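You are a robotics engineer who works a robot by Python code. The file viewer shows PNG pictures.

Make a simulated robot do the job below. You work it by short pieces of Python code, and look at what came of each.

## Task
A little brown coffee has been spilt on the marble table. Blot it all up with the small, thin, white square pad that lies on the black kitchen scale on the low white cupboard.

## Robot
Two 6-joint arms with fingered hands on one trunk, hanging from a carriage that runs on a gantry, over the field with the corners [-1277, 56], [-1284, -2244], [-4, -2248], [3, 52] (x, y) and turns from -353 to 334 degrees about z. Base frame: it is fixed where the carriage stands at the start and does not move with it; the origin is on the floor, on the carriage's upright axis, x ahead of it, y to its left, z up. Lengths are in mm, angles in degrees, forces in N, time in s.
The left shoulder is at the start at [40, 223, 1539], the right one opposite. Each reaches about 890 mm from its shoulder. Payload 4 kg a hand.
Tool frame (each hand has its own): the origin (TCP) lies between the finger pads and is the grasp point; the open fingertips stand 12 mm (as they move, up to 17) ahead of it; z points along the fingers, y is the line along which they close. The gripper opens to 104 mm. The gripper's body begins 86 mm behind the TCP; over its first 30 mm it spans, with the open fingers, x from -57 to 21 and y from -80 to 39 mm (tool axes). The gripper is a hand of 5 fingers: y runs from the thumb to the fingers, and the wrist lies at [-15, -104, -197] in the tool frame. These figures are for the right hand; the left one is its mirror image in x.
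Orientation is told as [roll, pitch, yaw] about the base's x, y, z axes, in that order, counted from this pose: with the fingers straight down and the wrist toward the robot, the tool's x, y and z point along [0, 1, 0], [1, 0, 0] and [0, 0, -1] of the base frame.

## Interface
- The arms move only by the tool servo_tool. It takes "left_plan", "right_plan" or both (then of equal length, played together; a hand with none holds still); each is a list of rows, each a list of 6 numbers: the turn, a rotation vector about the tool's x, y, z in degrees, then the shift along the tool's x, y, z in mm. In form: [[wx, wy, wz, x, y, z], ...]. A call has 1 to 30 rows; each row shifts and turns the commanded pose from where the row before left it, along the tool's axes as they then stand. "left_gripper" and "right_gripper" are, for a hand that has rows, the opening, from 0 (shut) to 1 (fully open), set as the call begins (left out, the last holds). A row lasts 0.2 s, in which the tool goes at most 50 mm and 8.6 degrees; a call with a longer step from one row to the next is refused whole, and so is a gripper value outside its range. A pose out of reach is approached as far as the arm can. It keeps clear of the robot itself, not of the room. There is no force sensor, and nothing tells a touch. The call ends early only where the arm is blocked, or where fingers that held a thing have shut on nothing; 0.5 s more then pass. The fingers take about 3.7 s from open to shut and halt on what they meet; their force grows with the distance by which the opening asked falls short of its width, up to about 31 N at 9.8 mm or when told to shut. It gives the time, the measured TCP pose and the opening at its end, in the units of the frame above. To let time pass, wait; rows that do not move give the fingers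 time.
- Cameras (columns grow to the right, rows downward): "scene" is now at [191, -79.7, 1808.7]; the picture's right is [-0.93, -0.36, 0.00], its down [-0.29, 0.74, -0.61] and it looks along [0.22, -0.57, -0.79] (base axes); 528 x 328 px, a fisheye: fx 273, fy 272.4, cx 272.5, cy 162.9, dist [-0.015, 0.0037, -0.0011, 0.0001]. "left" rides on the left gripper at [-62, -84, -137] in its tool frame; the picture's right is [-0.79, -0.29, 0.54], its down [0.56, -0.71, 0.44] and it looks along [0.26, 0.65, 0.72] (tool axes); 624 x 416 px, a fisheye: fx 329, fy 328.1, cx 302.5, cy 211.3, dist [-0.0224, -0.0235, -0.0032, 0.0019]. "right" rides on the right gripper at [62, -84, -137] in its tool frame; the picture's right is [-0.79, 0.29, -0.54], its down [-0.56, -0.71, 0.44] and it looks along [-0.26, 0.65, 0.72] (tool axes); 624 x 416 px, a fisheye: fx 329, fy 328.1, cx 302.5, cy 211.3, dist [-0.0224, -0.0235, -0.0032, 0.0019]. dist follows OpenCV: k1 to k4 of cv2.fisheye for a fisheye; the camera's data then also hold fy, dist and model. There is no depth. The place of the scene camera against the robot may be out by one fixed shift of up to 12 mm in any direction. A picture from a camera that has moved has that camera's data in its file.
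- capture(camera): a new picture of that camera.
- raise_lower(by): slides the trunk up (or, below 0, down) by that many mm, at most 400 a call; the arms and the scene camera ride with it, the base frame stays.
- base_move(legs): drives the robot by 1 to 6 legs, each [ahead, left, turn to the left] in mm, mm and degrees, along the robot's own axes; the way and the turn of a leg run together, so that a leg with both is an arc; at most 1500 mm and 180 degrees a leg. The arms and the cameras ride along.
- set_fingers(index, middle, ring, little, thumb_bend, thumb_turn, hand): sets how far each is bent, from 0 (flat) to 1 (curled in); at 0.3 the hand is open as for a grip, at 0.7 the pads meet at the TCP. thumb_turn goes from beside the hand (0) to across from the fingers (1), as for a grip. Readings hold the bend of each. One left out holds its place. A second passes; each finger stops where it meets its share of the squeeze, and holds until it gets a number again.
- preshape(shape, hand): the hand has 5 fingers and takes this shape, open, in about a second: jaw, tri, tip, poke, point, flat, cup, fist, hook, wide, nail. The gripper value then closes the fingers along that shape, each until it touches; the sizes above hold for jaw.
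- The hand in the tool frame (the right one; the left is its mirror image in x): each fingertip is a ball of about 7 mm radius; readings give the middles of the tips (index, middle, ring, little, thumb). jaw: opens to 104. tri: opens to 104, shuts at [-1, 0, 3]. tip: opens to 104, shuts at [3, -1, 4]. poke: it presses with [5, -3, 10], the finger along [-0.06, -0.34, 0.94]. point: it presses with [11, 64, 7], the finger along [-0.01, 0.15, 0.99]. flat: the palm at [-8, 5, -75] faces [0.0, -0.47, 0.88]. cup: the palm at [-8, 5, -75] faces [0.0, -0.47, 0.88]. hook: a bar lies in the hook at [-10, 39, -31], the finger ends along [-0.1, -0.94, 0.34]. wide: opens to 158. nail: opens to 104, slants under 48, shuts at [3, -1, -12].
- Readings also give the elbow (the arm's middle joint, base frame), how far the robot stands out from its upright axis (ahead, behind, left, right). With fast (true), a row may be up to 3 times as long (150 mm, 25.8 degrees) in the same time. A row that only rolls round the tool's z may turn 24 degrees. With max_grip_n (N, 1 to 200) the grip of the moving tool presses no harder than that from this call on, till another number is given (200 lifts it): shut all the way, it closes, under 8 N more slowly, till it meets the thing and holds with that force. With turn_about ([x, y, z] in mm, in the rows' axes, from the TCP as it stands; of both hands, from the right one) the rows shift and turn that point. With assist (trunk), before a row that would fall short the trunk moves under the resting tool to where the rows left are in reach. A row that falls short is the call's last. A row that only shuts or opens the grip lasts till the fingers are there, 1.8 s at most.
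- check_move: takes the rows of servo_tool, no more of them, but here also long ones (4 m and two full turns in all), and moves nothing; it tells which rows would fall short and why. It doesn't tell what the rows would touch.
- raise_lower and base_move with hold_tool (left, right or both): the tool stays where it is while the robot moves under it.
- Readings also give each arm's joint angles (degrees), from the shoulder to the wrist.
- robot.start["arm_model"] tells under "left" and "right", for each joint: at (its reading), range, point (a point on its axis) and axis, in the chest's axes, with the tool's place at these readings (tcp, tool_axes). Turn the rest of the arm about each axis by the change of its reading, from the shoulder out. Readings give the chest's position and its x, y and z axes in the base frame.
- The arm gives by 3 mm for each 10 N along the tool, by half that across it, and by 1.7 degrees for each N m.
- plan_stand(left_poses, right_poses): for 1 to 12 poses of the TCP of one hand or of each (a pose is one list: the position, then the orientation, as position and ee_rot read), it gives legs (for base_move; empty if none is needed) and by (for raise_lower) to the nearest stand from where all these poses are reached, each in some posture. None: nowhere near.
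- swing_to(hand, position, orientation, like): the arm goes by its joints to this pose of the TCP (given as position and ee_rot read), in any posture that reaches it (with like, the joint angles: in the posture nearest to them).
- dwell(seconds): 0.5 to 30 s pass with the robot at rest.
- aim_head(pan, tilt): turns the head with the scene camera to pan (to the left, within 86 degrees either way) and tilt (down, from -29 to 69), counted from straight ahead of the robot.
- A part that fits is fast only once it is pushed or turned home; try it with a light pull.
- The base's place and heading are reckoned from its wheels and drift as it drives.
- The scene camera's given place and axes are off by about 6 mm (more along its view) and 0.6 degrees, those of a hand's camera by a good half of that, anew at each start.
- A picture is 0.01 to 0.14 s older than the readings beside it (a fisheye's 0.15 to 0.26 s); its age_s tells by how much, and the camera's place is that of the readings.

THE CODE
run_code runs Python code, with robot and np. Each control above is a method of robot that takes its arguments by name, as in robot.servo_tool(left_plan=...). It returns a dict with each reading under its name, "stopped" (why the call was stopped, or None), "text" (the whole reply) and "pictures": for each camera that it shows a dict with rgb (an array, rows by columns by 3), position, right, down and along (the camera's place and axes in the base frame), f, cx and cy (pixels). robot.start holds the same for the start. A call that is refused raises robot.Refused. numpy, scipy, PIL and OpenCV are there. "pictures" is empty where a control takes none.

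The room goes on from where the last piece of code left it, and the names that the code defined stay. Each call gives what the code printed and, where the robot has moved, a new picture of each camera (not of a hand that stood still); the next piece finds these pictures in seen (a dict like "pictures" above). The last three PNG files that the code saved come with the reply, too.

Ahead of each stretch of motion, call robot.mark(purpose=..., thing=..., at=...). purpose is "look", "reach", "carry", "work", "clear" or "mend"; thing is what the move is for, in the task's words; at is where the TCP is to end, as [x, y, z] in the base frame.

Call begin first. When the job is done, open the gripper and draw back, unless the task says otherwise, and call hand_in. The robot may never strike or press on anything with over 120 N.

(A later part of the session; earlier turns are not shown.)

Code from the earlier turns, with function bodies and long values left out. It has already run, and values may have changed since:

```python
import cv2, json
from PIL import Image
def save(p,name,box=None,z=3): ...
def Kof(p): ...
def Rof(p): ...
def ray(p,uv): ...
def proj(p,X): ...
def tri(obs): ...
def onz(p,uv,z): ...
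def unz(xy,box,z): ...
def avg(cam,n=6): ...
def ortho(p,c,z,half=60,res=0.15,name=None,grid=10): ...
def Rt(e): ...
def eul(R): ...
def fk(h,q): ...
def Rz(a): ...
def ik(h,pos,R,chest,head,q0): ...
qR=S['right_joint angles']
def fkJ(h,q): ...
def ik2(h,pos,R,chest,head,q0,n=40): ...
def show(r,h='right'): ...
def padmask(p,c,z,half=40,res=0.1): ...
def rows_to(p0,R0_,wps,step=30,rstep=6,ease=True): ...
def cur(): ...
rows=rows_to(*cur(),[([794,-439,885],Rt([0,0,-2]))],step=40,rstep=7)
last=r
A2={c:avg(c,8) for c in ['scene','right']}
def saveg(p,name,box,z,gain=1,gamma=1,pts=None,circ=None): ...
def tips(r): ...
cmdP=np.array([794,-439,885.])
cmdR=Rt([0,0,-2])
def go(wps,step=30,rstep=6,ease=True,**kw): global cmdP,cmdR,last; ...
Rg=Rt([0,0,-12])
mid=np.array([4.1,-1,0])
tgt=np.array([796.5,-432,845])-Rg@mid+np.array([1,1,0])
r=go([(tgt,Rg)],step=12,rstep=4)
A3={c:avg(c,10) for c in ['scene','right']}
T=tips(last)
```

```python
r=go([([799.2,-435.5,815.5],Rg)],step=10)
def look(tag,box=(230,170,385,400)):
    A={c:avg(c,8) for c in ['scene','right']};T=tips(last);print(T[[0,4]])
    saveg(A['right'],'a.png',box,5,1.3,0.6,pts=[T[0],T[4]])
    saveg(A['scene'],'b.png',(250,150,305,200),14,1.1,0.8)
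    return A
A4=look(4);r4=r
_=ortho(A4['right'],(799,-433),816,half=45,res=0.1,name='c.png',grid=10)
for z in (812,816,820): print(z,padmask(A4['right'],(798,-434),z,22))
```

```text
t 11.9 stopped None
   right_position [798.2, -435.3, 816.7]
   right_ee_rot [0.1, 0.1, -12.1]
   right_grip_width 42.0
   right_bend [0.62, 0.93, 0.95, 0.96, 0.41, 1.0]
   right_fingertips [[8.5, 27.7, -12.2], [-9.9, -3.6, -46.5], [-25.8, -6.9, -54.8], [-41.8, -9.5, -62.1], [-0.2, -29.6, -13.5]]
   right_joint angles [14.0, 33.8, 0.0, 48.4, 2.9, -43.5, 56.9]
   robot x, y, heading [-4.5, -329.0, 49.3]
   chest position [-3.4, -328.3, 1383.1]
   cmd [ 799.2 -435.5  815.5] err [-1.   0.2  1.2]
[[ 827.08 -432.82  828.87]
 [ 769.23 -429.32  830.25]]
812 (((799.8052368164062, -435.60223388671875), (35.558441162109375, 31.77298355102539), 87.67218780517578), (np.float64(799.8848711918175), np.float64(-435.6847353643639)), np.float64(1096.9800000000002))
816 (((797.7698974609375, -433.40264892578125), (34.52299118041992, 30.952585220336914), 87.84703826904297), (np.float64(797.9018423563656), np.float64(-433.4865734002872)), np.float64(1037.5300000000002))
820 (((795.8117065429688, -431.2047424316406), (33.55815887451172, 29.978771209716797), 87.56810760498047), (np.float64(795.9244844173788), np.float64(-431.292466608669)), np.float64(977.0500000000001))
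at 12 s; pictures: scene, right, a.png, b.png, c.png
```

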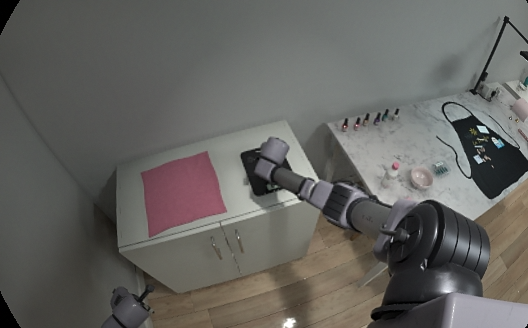

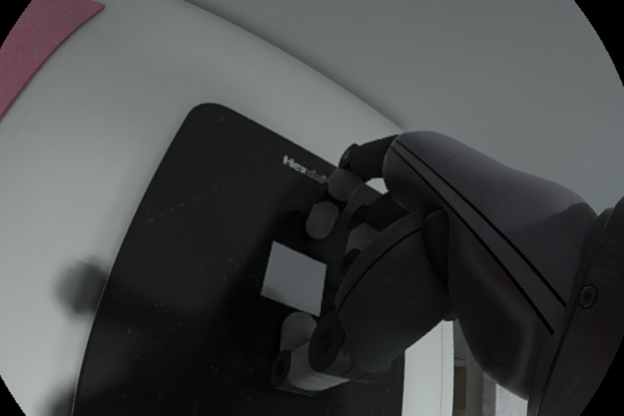

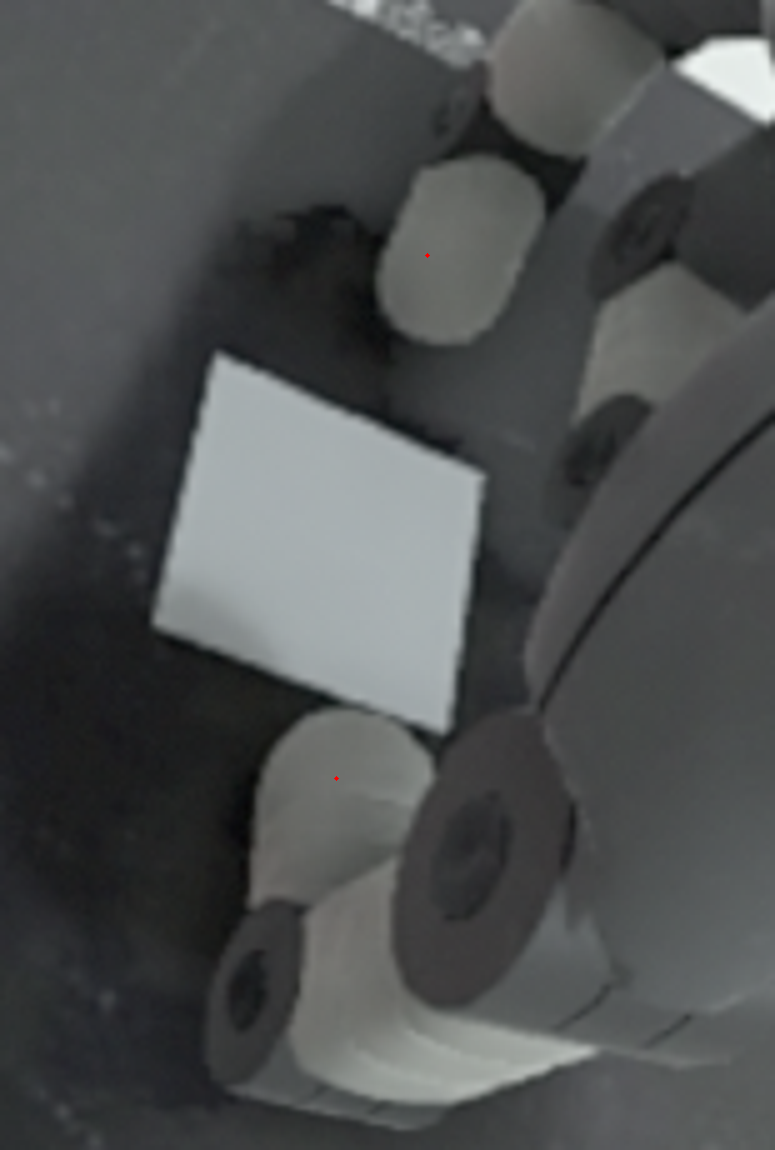

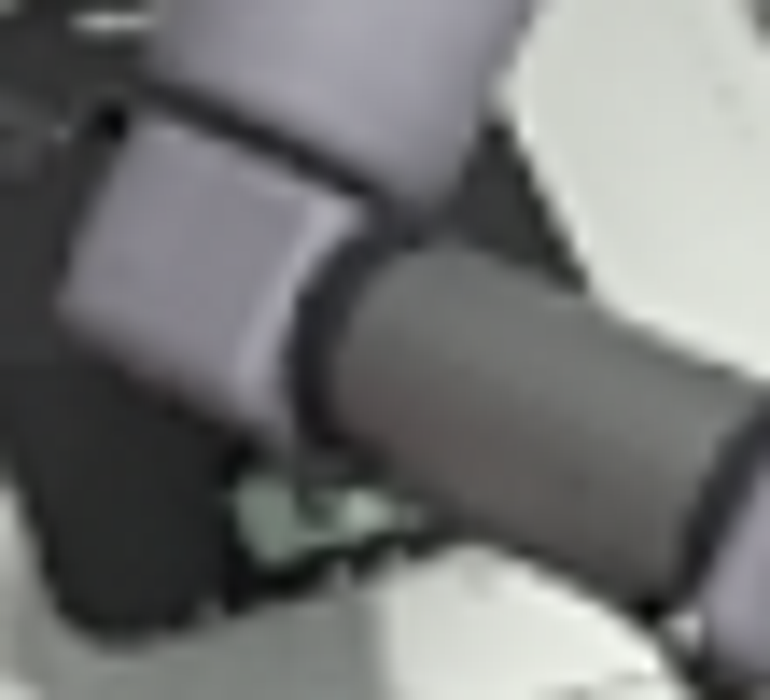

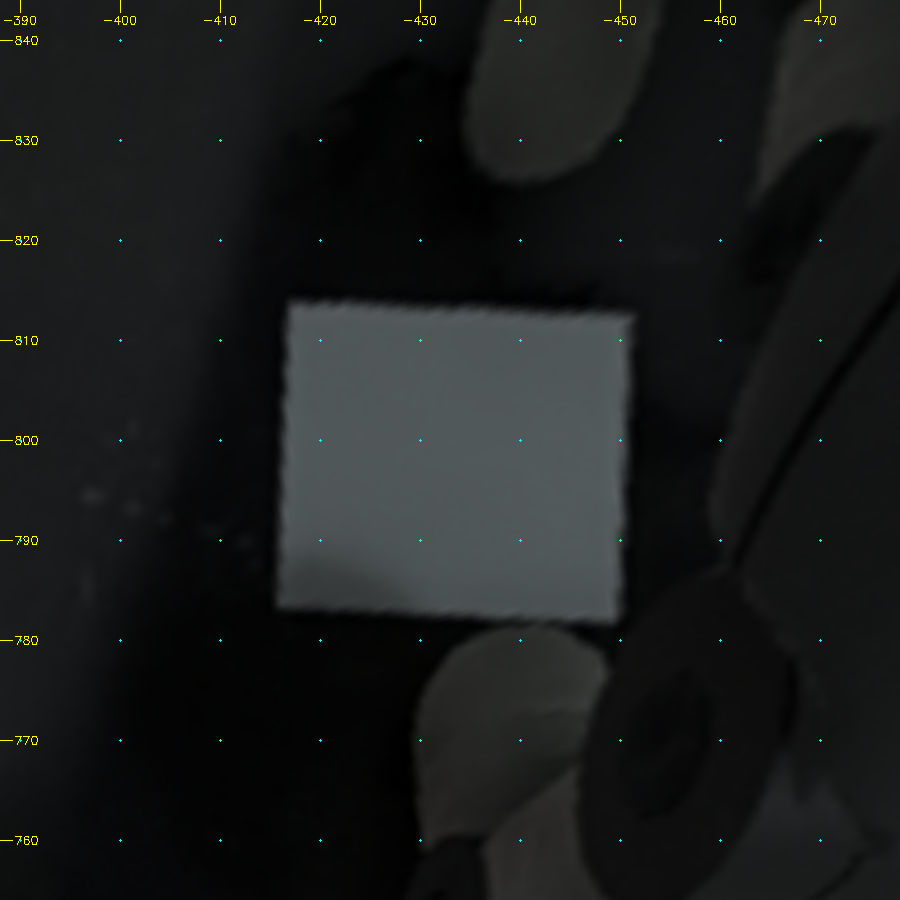

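```python
def track(ref,p,pts_px,half=14):
    out=[]
    a=cv2.GaussianBlur(ref['rgb'].mean(2).astype(np.float32),(0,0),.8);b=cv2.GaussianBlur(p['rgb'].mean(2).astype(np.float32),(0,0),.8)
    for u,v in pts_px:
        u=int(u);v=int(v);t=a[v-half:v+half+1,u-half:u+half+1];s=25
        u0=max(0,u-half-s);v0=max(0,v-half-s)
        m=cv2.matchTemplate(b[v0:v+half+s+1,u0:u+half+s+1],t,cv2.TM_CCOEFF_NORMED)
        j,i=np.unravel_index(m.argmax(),m.shape)
        di=dj=0
        if 0<i<m.shape[1]-1 and 0<j<m.shape[0]-1:
            di=.5*(m[j,i-1]-m[j,i+1])/(m[j,i-1]-2*m[j,i]+m[j,i+1]);dj=.5*(m[j-1,i]-m[j+1,i])/(m[j-1,i]-2*m[j,i]+m[j+1,i])
        out.append((u0+i+di+half-u,v0+j+dj+half-v,m.max()))
    return np.array(out)
def probe(A):
    p=dict(A4['right']);p['rgb']=A['right']['rgb']
    m=padmask(p,(796,-431),813,24); m0=padmask(A4['right'],(798,-434),813,22)
    d=np.array(m[1])-np.array(m0[1]); v=np.array(m0[1])-A4['right']['position'][:2]; h=A4['right']['position'][2]-813
    print('apparent shift',d,'descent est',-(d@v)/(v@v+d@v)*h,'by size',h*(1-np.sqrt(m0[2]/m[2])))
    print('finger px',track(A4['right'],A['right'],[(319,228),(297,322),(283,367)]).round(2).tolist())
r=go([([799.8,-436,809.5],Rg)],step=3)
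A5=look(5);probe(A5)
```

```text
t 13.3 stopped None
   right_position [802.3, -435.0, 813.4]
   right_ee_rot [0.3, 0.0, -12.0]
   right_grip_width 42.0
   right_bend [0.64, 0.93, 0.95, 0.96, 0.41, 1.0]
   right_fingertips [[8.5, 26.8, -11.3], [-9.9, -3.6, -46.5], [-25.8, -6.9, -54.8], [-41.8, -9.5, -62.1], [-0.2, -29.6, -13.5]]
   right_joint angles [14.6, 33.6, 0.0, 46.9, 2.6, -42.3, 56.8]
   robot x, y, heading [-4.5, -329.0, 49.3]
   chest position [-3.1, -328.3, 1383.2]
   cmd [ 799.8 -436.   809.5] err [2.5 1.  3.9]
[[ 830.27 -432.32  824.74]
 [ 773.29 -429.11  826.9 ]]
apparent shift [ 0.44 -1.97] descent est -2.337391875563056 by size 3.5661084687198734
finger px [[0.41, 1.15, 0.99], [0.79, -0.23, 0.99], [-0.04, 0.15, 1.0]]
at 13 s; pictures: scene, a.png, b.png
```

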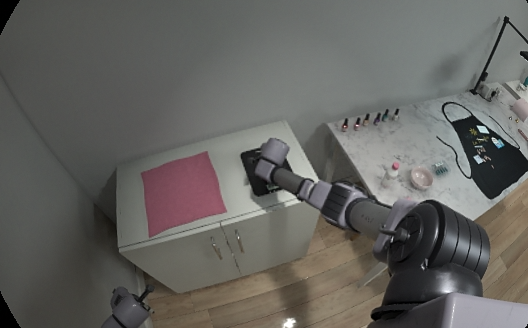

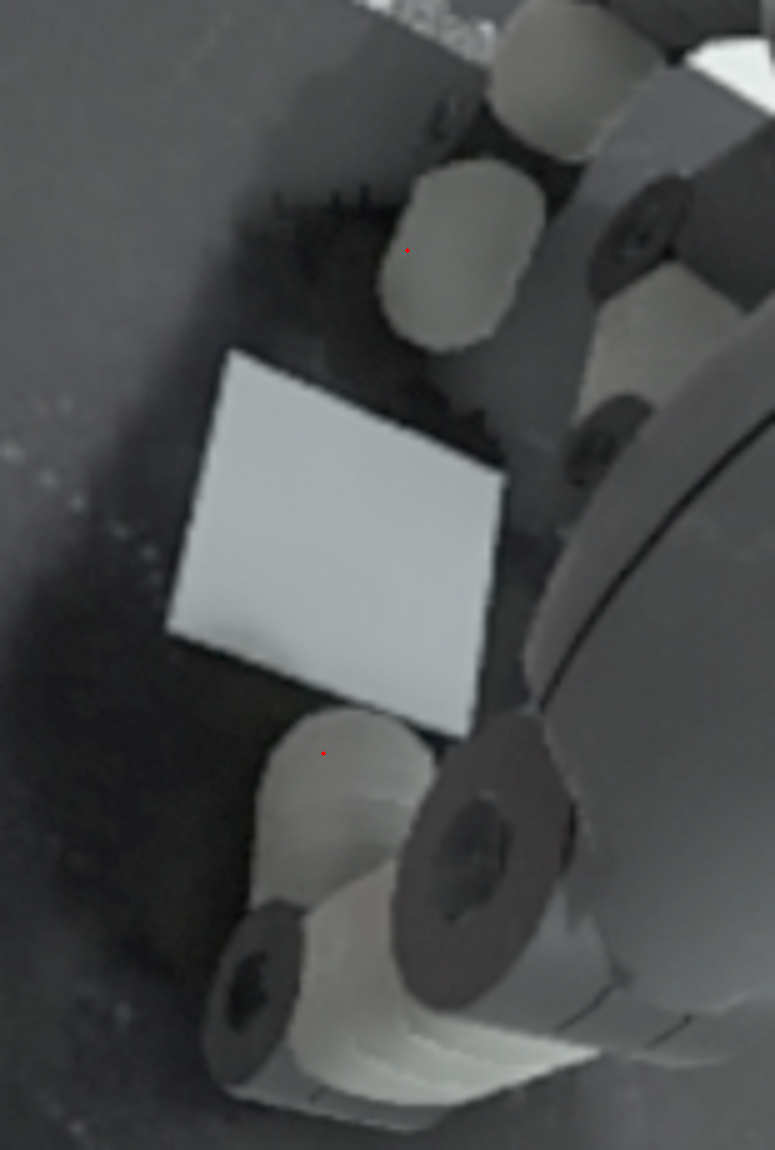

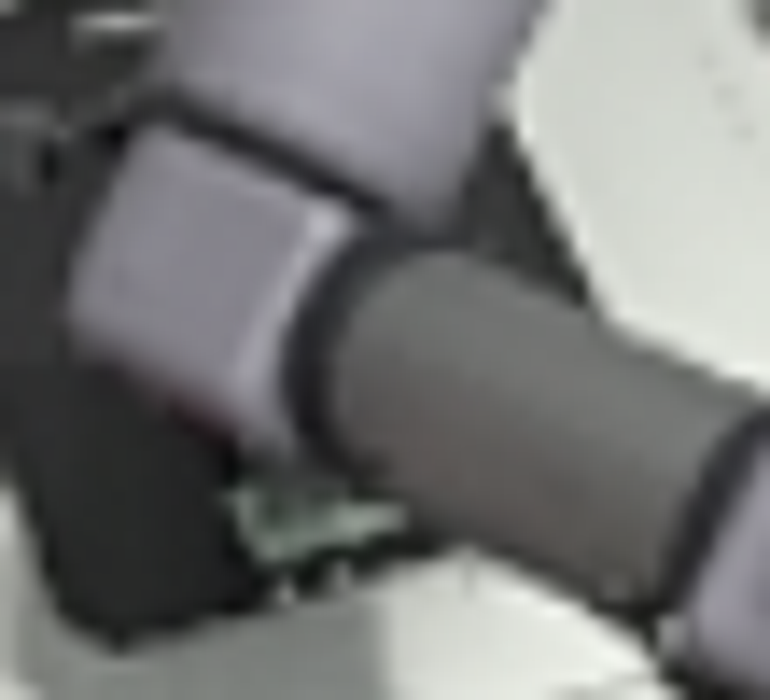

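```python
r=robot.servo_tool(right_plan=[[0,0,0,0,0,-1.3]]+[[0]*6]*7,right_gripper=0,max_grip_n=5);last=r;show(r);cmdP=cmdP+[0,0,1.3]
print(r['text'][:300])
A6=look(6)
```

```text
t 15.4 stopped None
   right_position [802.4, -435.2, 813.5]
   right_ee_rot [0.2, 0.0, -12.0]
   right_grip_width 0.7
   right_bend [0.76, 0.93, 0.95, 0.96, 0.51, 1.0]
   right_fingertips [[5.6, 1.7, -11.9], [-9.9, -3.6, -46.5], [-25.8, -6.9, -54.8], [-41.8, -9.5, -62.1], [1.9, -12.5, -13.4]]
   right_joint angles [14.6, 33.6, 0.0, 46.9, 2.5, -42.3, 56.8]
   robot x, y, heading [-4.5, -329.0, 49.3]
   chest position [-3.1, -328.4, 1383.2]
time_s: 15.4
left_position: [410.0, 137.3, 826.5]
left_ee_rot: [0.1, 0.0, 49.4]
left_grip_width: 103.7
left_shape: jaw
left_bend: [0.3, 0.3, 0.3, 0.3, 0.3, 0.98]
left_fingertips: [[-11.6, 58.3, 2.6], [10.1, 58.6, 4.7], [31.2, 58.5, 0.6], [54.8, 54.6, -18.6], [0.0, -59.3, 2.6]]
left_joint angles: [31
[[ 805.22 -430.12  825.42]
 [ 790.56 -430.79  826.91]]
at 16 s; pictures: scene, right, a.png, b.png
```

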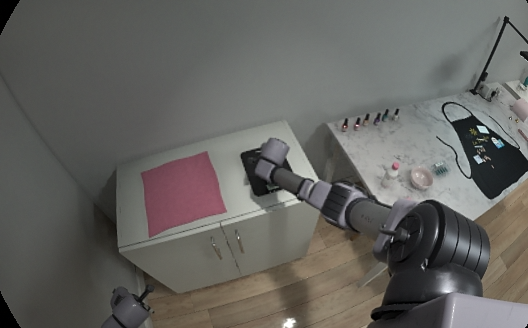

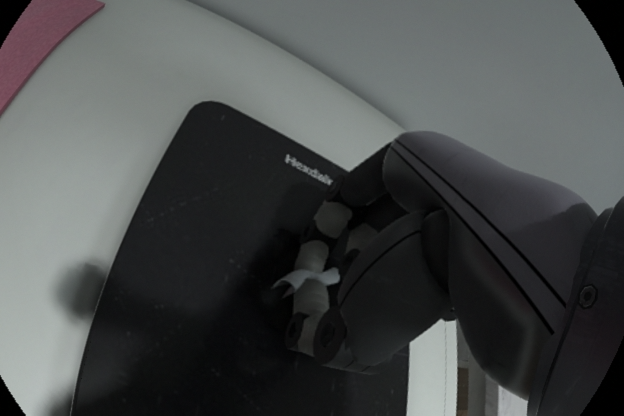

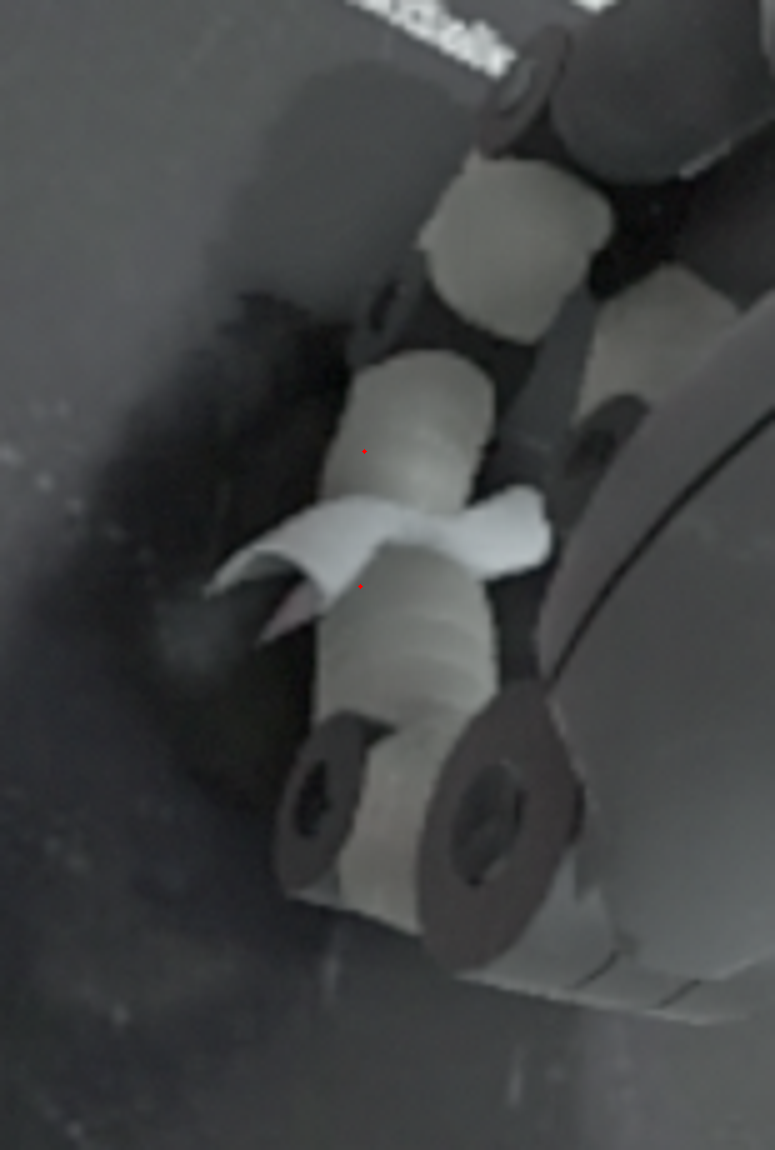

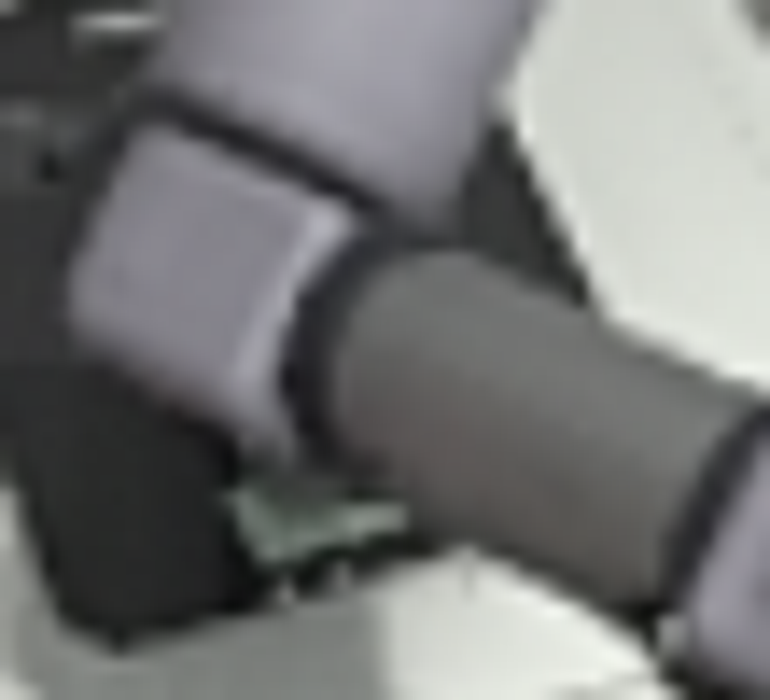

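```python
robot.mark(purpose='carry',thing='white square pad',at=[800,-436,875])
r=go([([799.8,-436,875],Rg)],step=8,ease=False)
A7=look(7);r7=r
saveg(A7['right'],'b.png',(255,240,355,330),11,1.3,0.6)
```

```text
t 17.9 stopped None
   right_position [801.0, -437.6, 874.8]
   right_ee_rot [0.1, 0.0, -12.1]
   right_grip_width 0.2
   right_bend [0.76, 1.0, 1.0, 1.0, 0.51, 1.0]
   right_fingertips [[5.6, 1.7, -11.9], [-10.2, -2.8, -57.9], [-27.6, -4.5, -64.0], [-42.3, -8.2, -68.9], [0.0, -10.9, -12.9]]
   right_joint angles [7.7, 39.6, 0.0, 65.0, 8.6, -54.9, 58.5]
   robot x, y, heading [-4.5, -329.0, 49.3]
   chest position [-3.4, -328.3, 1383.1]
   cmd [ 799.8 -436.   875. ] err [ 1.2 -1.6 -0.2]
[[ 803.83 -432.5   886.71]
 [ 790.34 -435.34  887.7 ]]
at 18 s; pictures: scene, right, a.png, b.png
```

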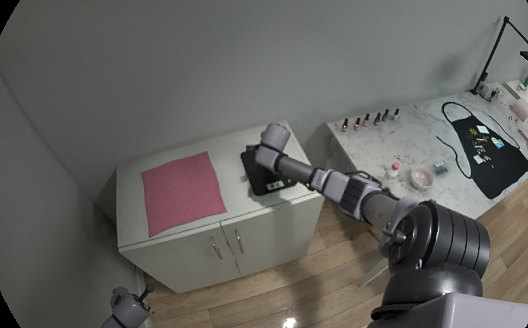

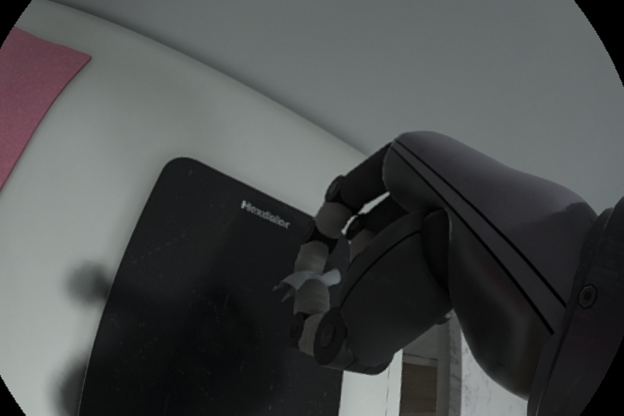

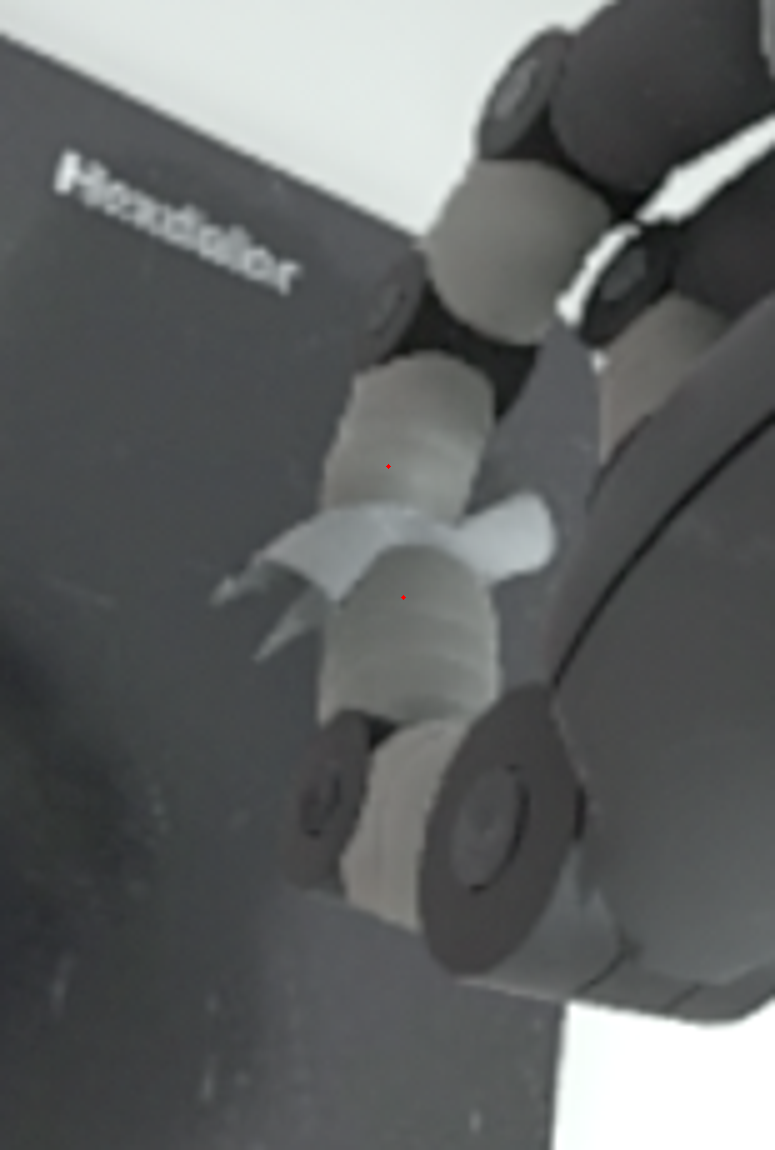

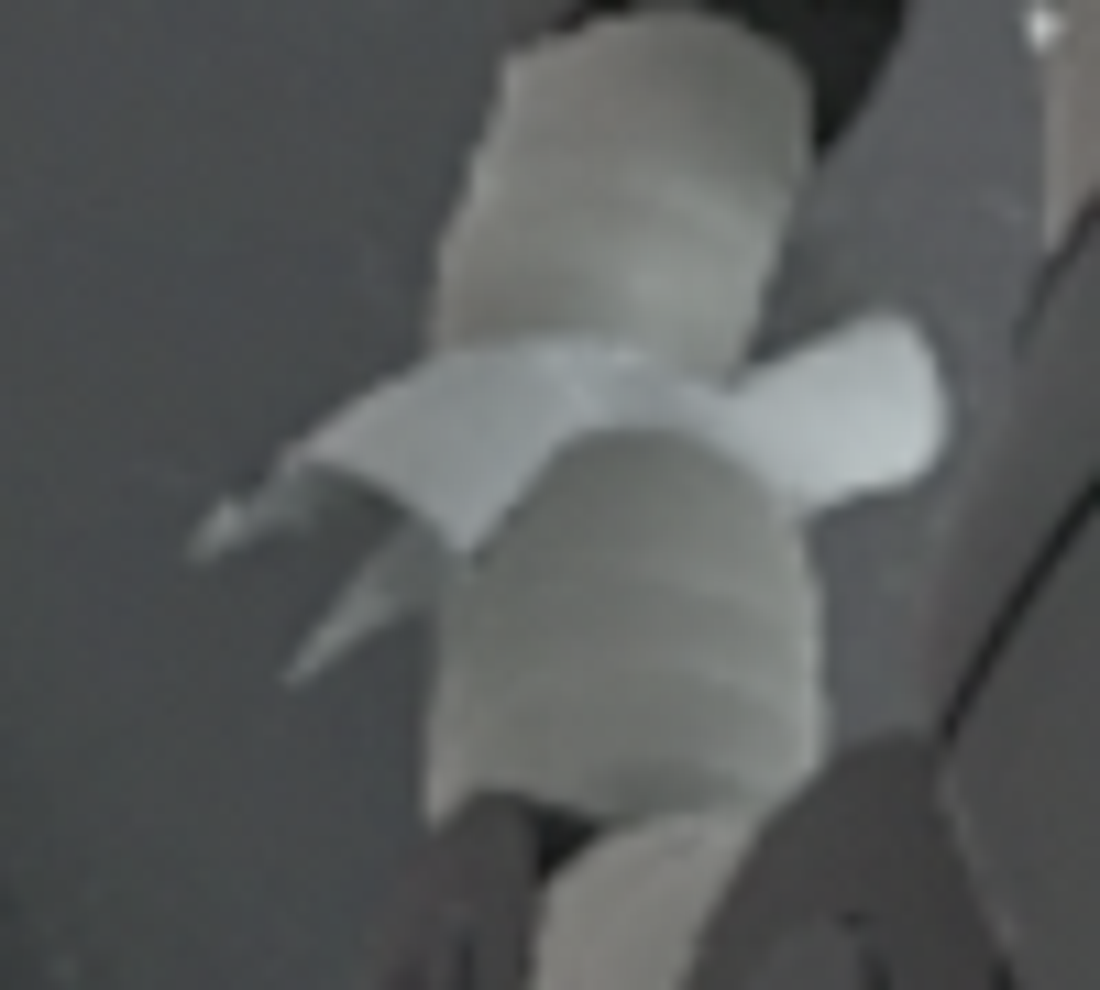

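```python
q=last['right_joint angles']
for sh in [(-90,-600),(-130,-600),(-130,-650)]:
  for yaw in (-12,5,20):
    ch=np.array([-3.4+sh[0],-328.3+sh[1],1383.1])
    print(sh,yaw)
    for z in (880,760):
        q2,er,mg,pts=ik2('right',[350,-1020,z],Rt([0,0,yaw]),ch,49.3,qR);print('   ',q2,er,mg,pts[3])
print(robot.check_move(right_plan=rows_to(cmdP,cmdR,[([480,-420,880],Rt([0,0,5]))],35))['text'])
```

```text
(-90, -600) -12
    [-40.4   11.39   0.   124.17 -27.29 -71.33  75.9 ] 0.1 19.8 [   25.76 -1235.96  1106.57]
    [-34.19   7.35   0.    97.87 -35.25 -52.81  85.39] 0.0 30.3 [   26.43 -1198.47  1083.77]
(-90, -600) 5
    [-46.33  19.     0.   125.33 -21.68 -59.77  68.6 ] 0.0 18.7 [   46.91 -1278.99  1136.51]
    [-37.75  11.37   0.    98.69 -31.06 -41.15  73.36] 0.0 28.2 [   34.11 -1226.02  1097.8 ]
(-90, -600) 20
    [-51.35  27.75   0.   125.24 -16.84 -49.27  63.68] 0.1 14.6 [   80.49 -1313.83  1169.25]
    [-40.03  15.4    0.    99.19 -23.56 -31.88  59.54] 0.0 26.0 [   47.04 -1247.15  1109.59]
(-130, -600) -12
    [-37.    19.68   0.   121.53 -20.82 -73.44  79.21] 0.0 22.5 [   38.26 -1248.43  1106.1 ]
    [-30.3   12.09   0.    95.37 -29.87 -53.88  84.39] 0.0 35.1 [   22.77 -1199.22  1077.29]
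(-130, -600) 5
    [-43.43  27.68   0.   122.54 -15.96 -60.9   72.87] 0.0 21.5 [   60.7  -1289.73  1140.95]
    [-33.95  16.04   0.    96.24 -25.36 -42.11  72.1 ] 0.0 32.1 [   29.81 -1226.34  1091.84]
(-130, -600) 20
    [-48.99  36.63   0.   122.02 -12.22 -49.05  69.01] 0.0 17.0 [   94.47 -1320.17  1179.03]
    [-36.27  19.98   0.    96.66 -17.54 -32.7   57.97] 0.0 29.7 [   42.08 -1246.6   1104.45]
(-130, -650) -12
    [-27.83   9.     0.   118.77 -26.42 -76.14  69.73] 0.0 25.2 [   16.58 -1228.47  1068.4 ]
    [-24.11   6.12   0.    93.21 -33.45 -56.5   80.38] 0.0 29.1 [   16.48 -1202.26  1058.41]
(-130, -650) 5
    [-33.1   15.44   0.   121.3  -18.47 -66.07  59.77] 0.1 22.7 [   29.65 -1271.18  1088.68]
    [-27.68   9.73   0.    95.21 -27.28 -45.78  66.25] 0.0 32.7 [   20.62 -1230.4   1068.68]
(-130, -650) 20
    [-37.41  23.01   0.   122.51 -10.12 -57.13  51.58] 0.0 21.5 [   53.96 -1308.72  1113.11]
    [-29.95  13.53   0.    96.67 -17.67 -37.71  50.56] 0.0 36.0 [   30.99 -1252.61  1078.1 ]
every row is in reach
right fingertips at the last pose, as now bent (base frame): [[482.0, -414.0, 892.0], [478.0, -430.0, 937.0], [478.0, -447.0, 944.0], [476.0, -464.0, 949.0], [469.0, -421.0, 893.0]]
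at 18 s; pictures: scene
```

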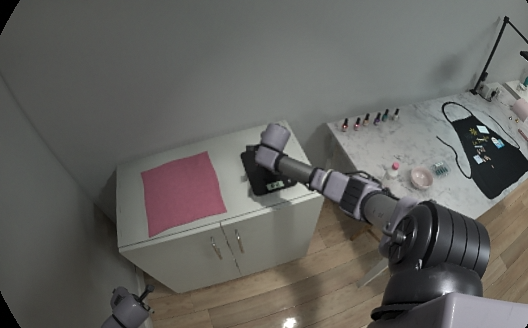

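```python
robot.mark(purpose='carry',thing='white square pad',at=[350,-1020,865])
r=go([([480,-380,865],Rt([0,0,0]))],step=35)
p=robot.capture(camera='right')['pictures']['right']
saveg(p,'c.png',(255,240,355,330),6,1.3,0.6)
tr=track(A7['right'],p,[(318,280)],10);print(tr)
if r['stopped'] is None:
    b0=np.array(r['robot x, y, heading']);c0=np.array(r['chest position'])
    r=robot.base_move(legs=[[-570,-319,0]]);last=r;show(r)
    A8={c:avg(c,8) for c in ['scene','right']};r8=r
    saveg(A8['right'],'a.png',(100,200,400,416),4,1.1,0.8)
    _=ortho(A8['right'],(350,-1015),765,half=70,res=0.15,name='b.png',grid=10)
```

```text
t 20.7 stopped None
   right_position [480.4, -380.1, 865.4]
   right_ee_rot [-0.1, 0.1, 0.0]
   right_grip_width 0.2
   right_bend [0.76, 1.0, 1.0, 1.0, 0.51, 1.0]
   right_fingertips [[5.6, 1.7, -11.9], [-10.2, -2.8, -57.9], [-27.6, -4.5, -64.0], [-42.3, -8.2, -68.9], [0.0, -10.9, -12.9]]
   right_joint angles [-32.8, 14.6, 0.0, 118.0, -20.8, -65.8, 65.0]
   robot x, y, heading [-4.5, -329.0, 49.3]
   chest position [-3.3, -328.3, 1383.2]
   cmd [ 480. -380.  865.] err [ 0.4 -0.1  0.4]
[[-2.05 -0.96  0.71]]
t 24.4 stopped None
   right_position [361.5, -1014.2, 864.4]
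   right_ee_rot [0.0, 0.2, 0.4]
   right_grip_width 0.2
   right_bend [0.76, 1.0, 1.0, 1.0, 0.51, 1.0]
   right_fingertips [[5.6, 1.7, -11.9], [-10.2, -2.8, -57.9], [-27.6, -4.5, -64.0], [-42.3, -8.2, -68.9], [0.0, -10.9, -12.9]]
   right_joint angles [-32.9, 14.6, 0.0, 118.0, -20.8, -65.8, 65.0]
   robot x, y, heading [-121.2, -964.8, 49.8]
   chest position [-122.4, -967.5, 1384.5]
at 24 s; pictures: scene, right, left, c.png, a.png, b.png
```

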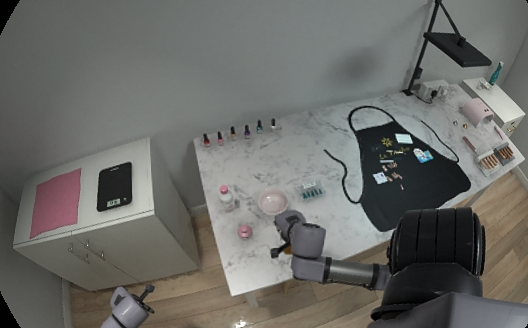

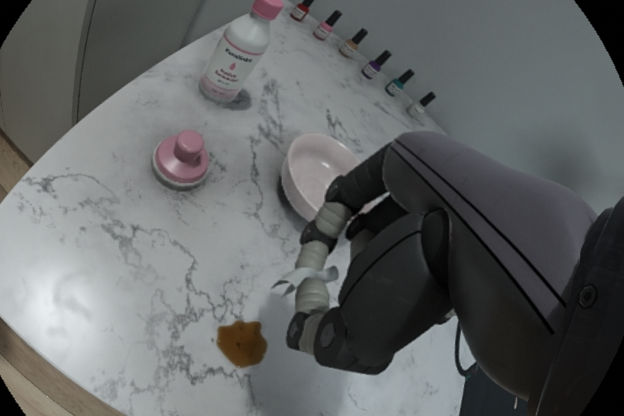

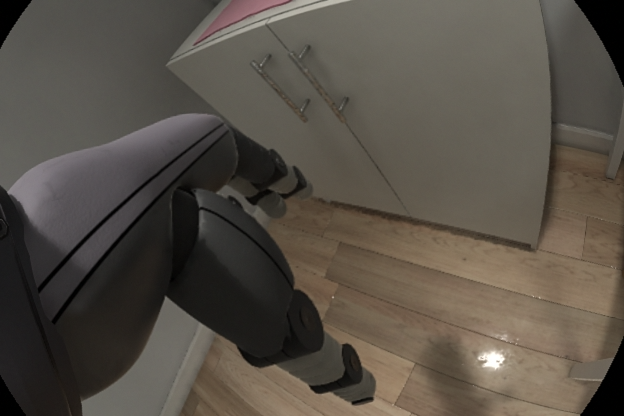

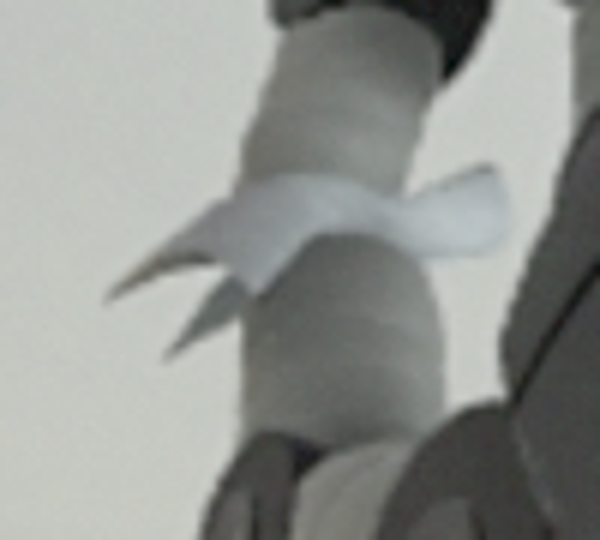

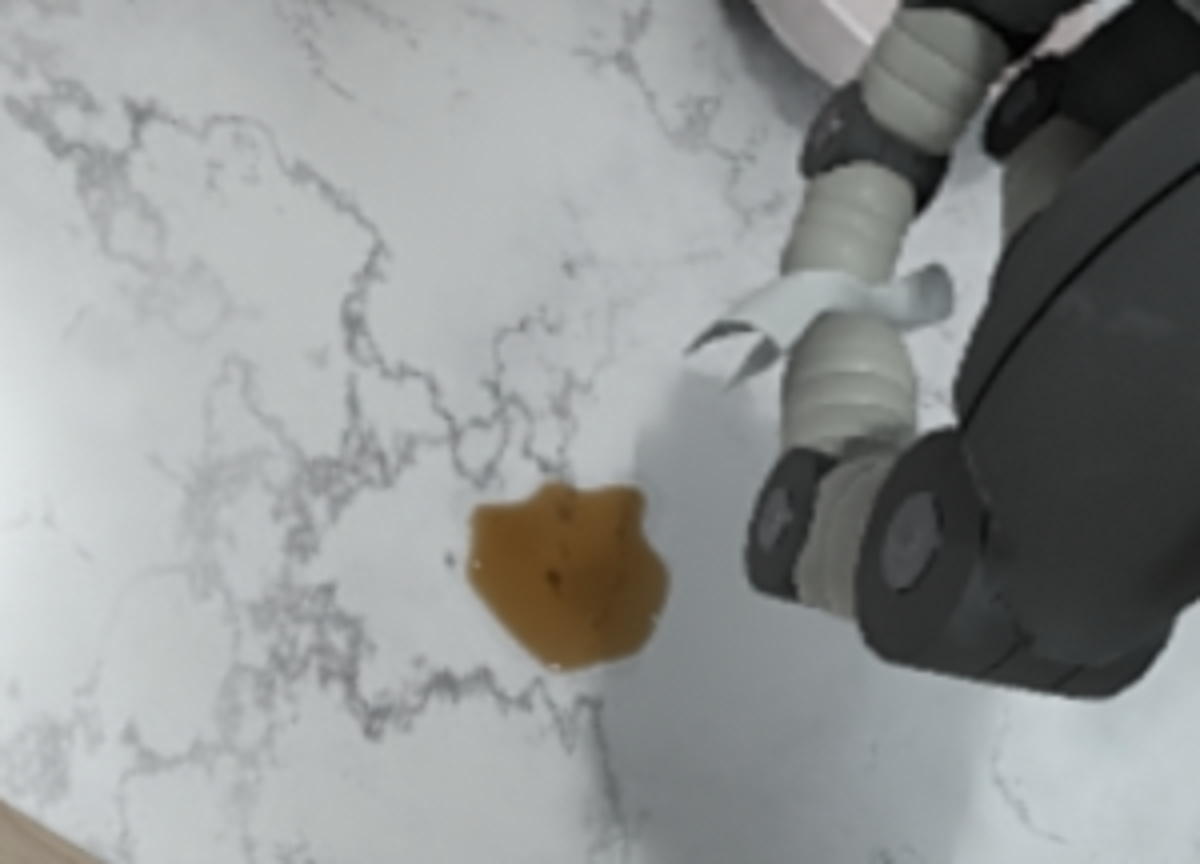

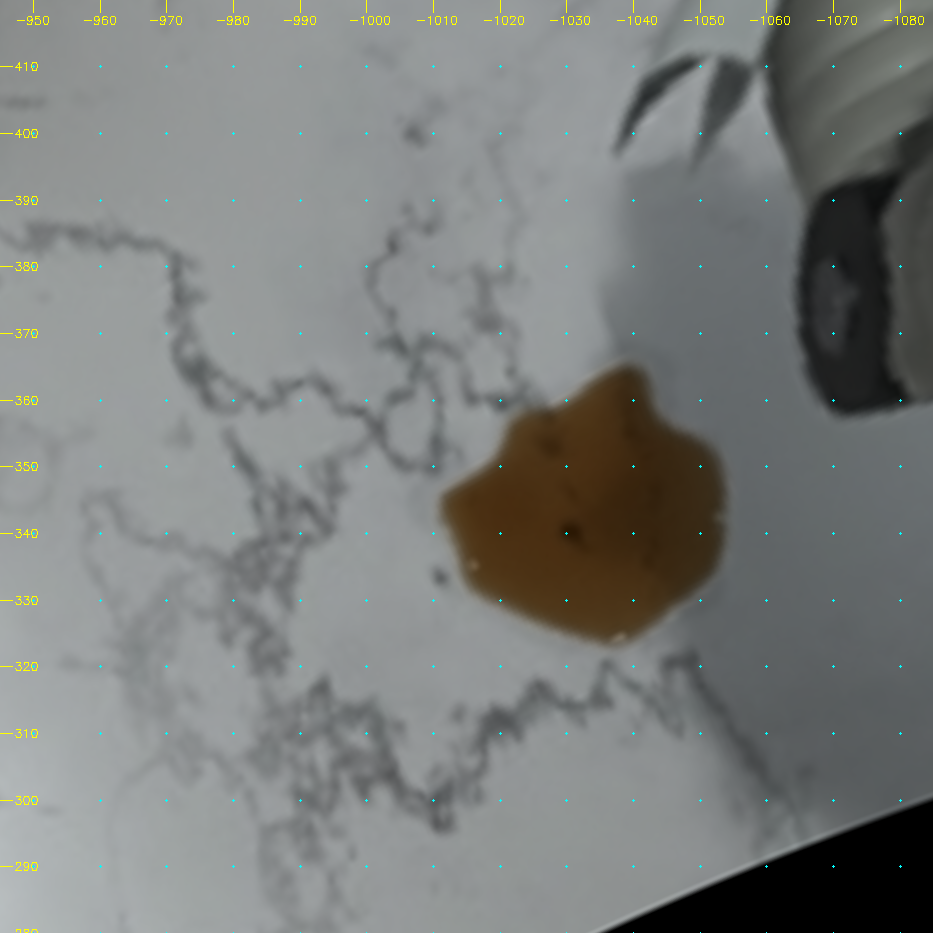

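```python
dH=r8['robot x, y, heading'][2]-b0[2]
cmdP=np.array(r8['right_position'])-np.array([.3,0,.3]);cmdR=Rt([0,0,0.45]);Rw=cmdR
robot.mark(purpose='carry',thing='white square pad',at=[349,-1034,795])
r=go([([350,-1034,795],Rw)],step=18)
A9={c:avg(c,8) for c in ['scene','right']};r9=r
def match_planes(pa,pb,z,cs,half=18):
    out=[]
    for c in cs:
        ia,_,_=ortho(pa,c,z,half,0.4,None,0);ib,_,_=ortho(pb,c,z,half+12,0.4,None,0)
        def hp(i):
            g=np.log(i.astype(np.float32).mean(2)+5);return cv2.GaussianBlur(g,(0,0),1.2)-cv2.GaussianBlur(g,(0,0),6)
        m=cv2.matchTemplate(hp(ib),hp(ia),cv2.TM_CCOEFF_NORMED);j,i=np.unravel_index(m.argmax(),m.shape)
        if m.max()<.7 or not(0<i<m.shape[1]-1 and 0<j<m.shape[0]-1):continue
        di=.5*(m[j,i-1]-m[j,i+1])/(m[j,i-1]-2*m[j,i]+m[j,i+1]);dj=.5*(m[j-1,i]-m[j+1,i])/(m[j-1,i]-2*m[j,i]+m[j+1,i])
        d=-np.array([j+dj-30,i+di-30])*0.4
        ua=proj(pa,[c[0],c[1],z]);ub=proj(pb,[c[0]+d[0],c[1]+d[1],z])
        X,e=tri([(pa,ua),(pb,ub)]);out.append(np.r_[c,d,X,e[0],m.max(),ua,ub])
    return np.array(out)
CS=[(x,y) for x in range(310,430,25) for y in range(-1010,-800,25)]
M=match_planes(A8['right'],A9['right'],765,CS);print(M[:,:9]);print(np.median(M[:,6]))
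saveg(A9['right'],'a.png',(150,200,400,416),4,1.1,0.8)
```

```text
t 26.2 stopped None
   right_position [349.4, -1035.4, 795.7]
   right_ee_rot [0.0, 0.3, 0.4]
   right_grip_width 0.2
   right_bend [0.76, 1.0, 1.0, 1.0, 0.51, 1.0]
   right_fingertips [[5.6, 1.7, -11.9], [-10.2, -2.8, -57.9], [-27.6, -4.5, -64.0], [-42.3, -8.2, -68.9], [0.0, -10.9, -12.9]]
   right_joint angles [-34.0, 12.3, 0.0, 105.2, -26.0, -52.8, 70.8]
   robot x, y, heading [-121.2, -965.2, 49.8]
   chest position [-121.7, -968.1, 1384.0]
   cmd [  350. -1034.   795.] err [-0.6 -1.4  0.7]
[[  310.   -1010.      -0.84    -1.09   311.2  -1012.36   756.96     0.5      0.91]
 [  310.    -985.      -0.94    -1.31   311.62  -986.68   754.67     0.4      0.97]
 [  310.    -960.      -0.98    -1.71   311.86  -960.54   753.39     0.4      0.93]
 [  310.    -935.      -0.96    -2.16   311.98  -934.23   752.87     0.4      0.73]
 [  335.   -1010.      -1.35    -0.98   337.31 -1012.55   755.9      0.4      0.95]
 [  335.    -985.      -1.38    -1.32   337.66  -986.67   754.78     0.4      0.96]
 [  335.    -960.      -1.46    -1.83   338.09  -960.6    753.35     0.4      0.92]
 [  335.    -935.      -1.58    -2.29   338.38  -934.21   752.3      0.4      0.94]
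 [  335.    -910.      -1.58    -2.52   338.22  -907.85   752.8      0.3      0.76]
 [  335.    -885.      -1.7     -3.15   338.47  -881.26   751.86     0.3      0.95]
 [  360.   -1010.      -1.64    -0.92   363.14 -1012.43   756.27     0.4      0.98]
 [  360.    -985.      -1.68    -1.36   363.54  -986.64   755.35     0.4      0.96]
 [  360.    -960.      -1.87    -1.69   364.02  -960.55   754.09     0.4      0.97]
 [  360.    -935.      -1.91    -2.38   364.54  -934.35   752.92     0.5      0.95]
 [  360.    -910.      -1.97    -2.58   364.43  -907.97   753.09     0.3      0.98]
 [  360.    -885.      -1.96    -3.11   364.59  -881.59   752.76     0.4      0.97]
 [  360.    -860.      -2.02    -3.66   364.77  -855.09   752.32     0.4      0.97]
 [  360.    -835.      -1.94    -4.02   364.64  -828.91   752.69     0.4      0.98]
 [  385.   -1010.      -2.06    -1.01   389.28 -1012.57   755.85     0.4      0.95]
 [  385.    -985.      -2.07    -1.51   389.68  -986.74   755.15     0.5      0.94]
 [  385.    -960.      -2.18    -1.64   389.86  -960.54   754.75     0.4      0.96]
 [  385.    -935.      -2.2     -2.36   390.45  -934.46   753.72     0.5      0.96]
 [  385.    -910.      -2.22    -2.64   390.46  -908.16   753.7      0.4      0.96]
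 [  385.    -885.      -2.29    -3.09   390.66  -881.8    753.31     0.4      0.96]
 [  385.    -860.      -2.37    -3.56   390.81  -855.39   752.97     0.4      0.98]
 [  385.    -835.      -2.13    -4.12   390.87  -829.24   753.1      0.5      0.91]
 [  385.    -810.      -2.71    -4.75   391.34  -802.01   751.77     0.3      0.99]
 [  410.   -1010.      -2.5     -1.04   415.45 -1012.66   755.51     0.4      0.95]
 [  410.    -985.      -2.84    -1.55   416.48  -986.89   753.81     0.5      0.88]
 [  410.    -960.      -2.78    -1.98   416.63  -960.69   753.64     0.5      0.91]
 [  410.    -935.      -2.9     -2.06   416.59  -934.28   753.63     0.3      0.82]
 [  410.    -910.      -2.91    -2.75   417.05  -908.02   752.96     0.4      0.74]
 [  410.    -885.      -2.78    -2.86   416.52  -881.89   753.82     0.3      0.89]
 [  410.    -860.      -2.83    -3.34   416.69  -855.57   753.55     0.3      0.93]
 [  410.    -810.      -0.58    -4.75   416.06  -805.42   756.13     1.4      0.98]]
753.6259075880731
at 26 s; pictures: scene, right, a.png
```

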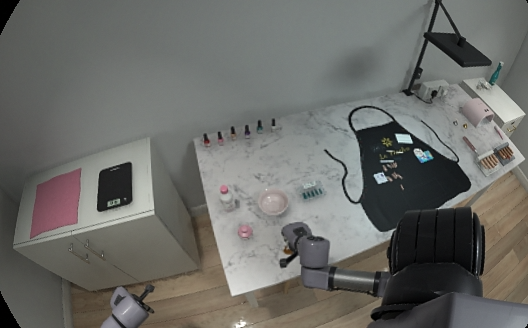

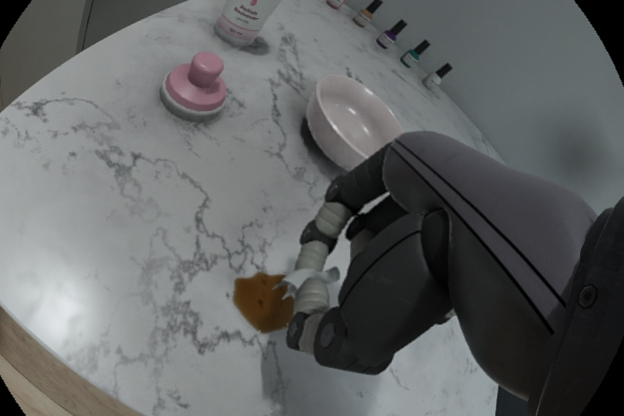

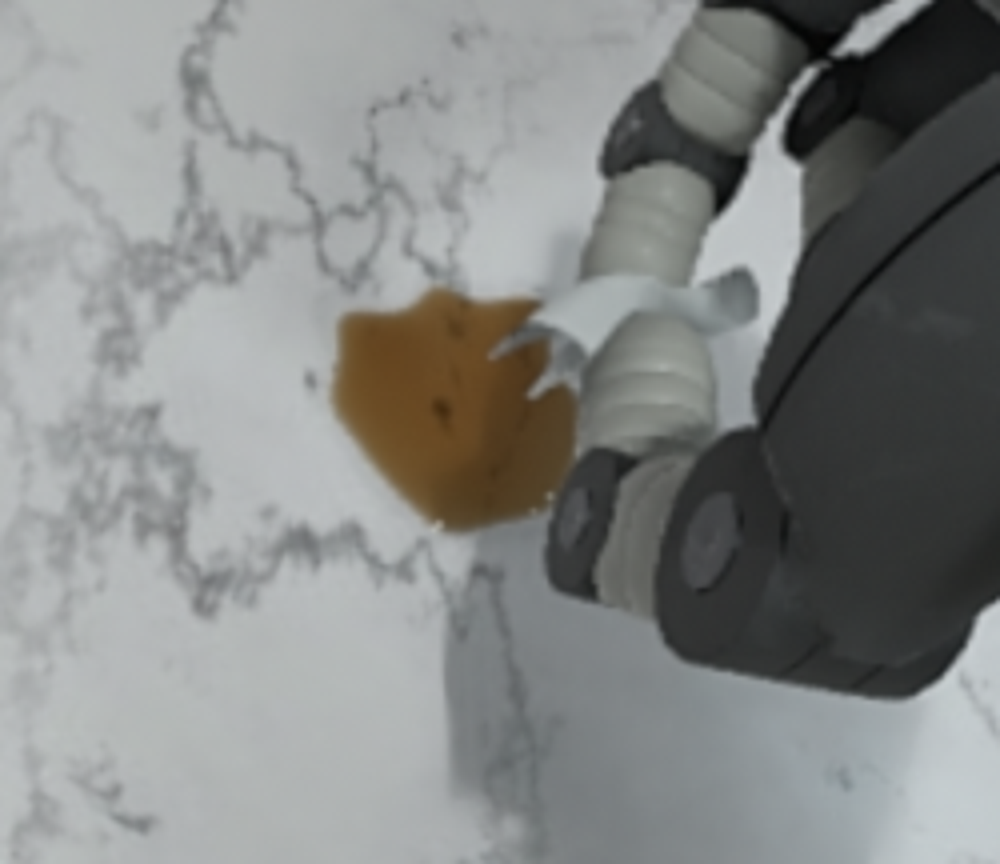

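```python
ZT=754
robot.mark(purpose='work',thing='blot the spilt coffee with the pad',at=[350,-1038,756])
r=go([([350,-1037.5,758.5],Rw)],step=10)
def look2(n=6):
    p=avg('right',n)
    saveg(p,'a.png',(225,215,375,365),7,1.15,0.8)
    ortho(p,(346,-1037),ZT,half=50,res=0.12,name='b.png',grid=10)
    return p
p10=look2();r10=r
M=match_planes(A8['right'],p10,ZT,CS);print(np.median(M[:,6]),M[M[:,1]<-980][:,:7])
```

```text
t 27.7 stopped None
   right_position [350.2, -1039.1, 758.6]
   right_ee_rot [0.0, 0.2, 0.4]
   right_grip_width 0.2
   right_bend [0.76, 1.0, 1.0, 1.0, 0.51, 1.0]
   right_fingertips [[5.6, 1.7, -11.9], [-10.2, -2.8, -57.9], [-27.6, -4.5, -64.0], [-42.3, -8.2, -68.9], [0.0, -10.9, -12.9]]
   right_joint angles [-31.9, 11.4, 0.0, 96.4, -28.9, -46.6, 74.2]
   robot x, y, heading [-121.2, -965.2, 49.8]
   chest position [-121.7, -968.2, 1384.0]
   cmd [  350.  -1037.5   758.5] err [ 0.2 -1.6  0.1]
750.0179668750723 [[  310.   -1010.       0.73    -1.26   309.47 -1009.74   757.96]
 [  310.    -985.       0.64    -1.5    310.32  -985.76   753.95]
 [  335.   -1010.       0.36    -1.11   334.74 -1010.29   755.18]
 [  335.    -985.       0.17    -1.52   335.54  -985.88   752.69]
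 [  360.   -1010.      -0.05    -1.03   360.18 -1010.61   753.56]
 [  360.    -985.      -0.23    -1.62   360.93  -986.     751.86]
 [  385.   -1010.      -0.5     -1.08   385.76 -1010.9    752.38]
 [  385.    -985.      -0.57    -1.69   386.35  -986.08   751.38]
 [  410.   -1010.      -1.      -1.17   411.46 -1011.16   751.42]
 [  410.    -985.      -1.17    -1.83   412.15  -986.24   750.4 ]]
at 28 s; pictures: scene, right, a.png, b.png
```

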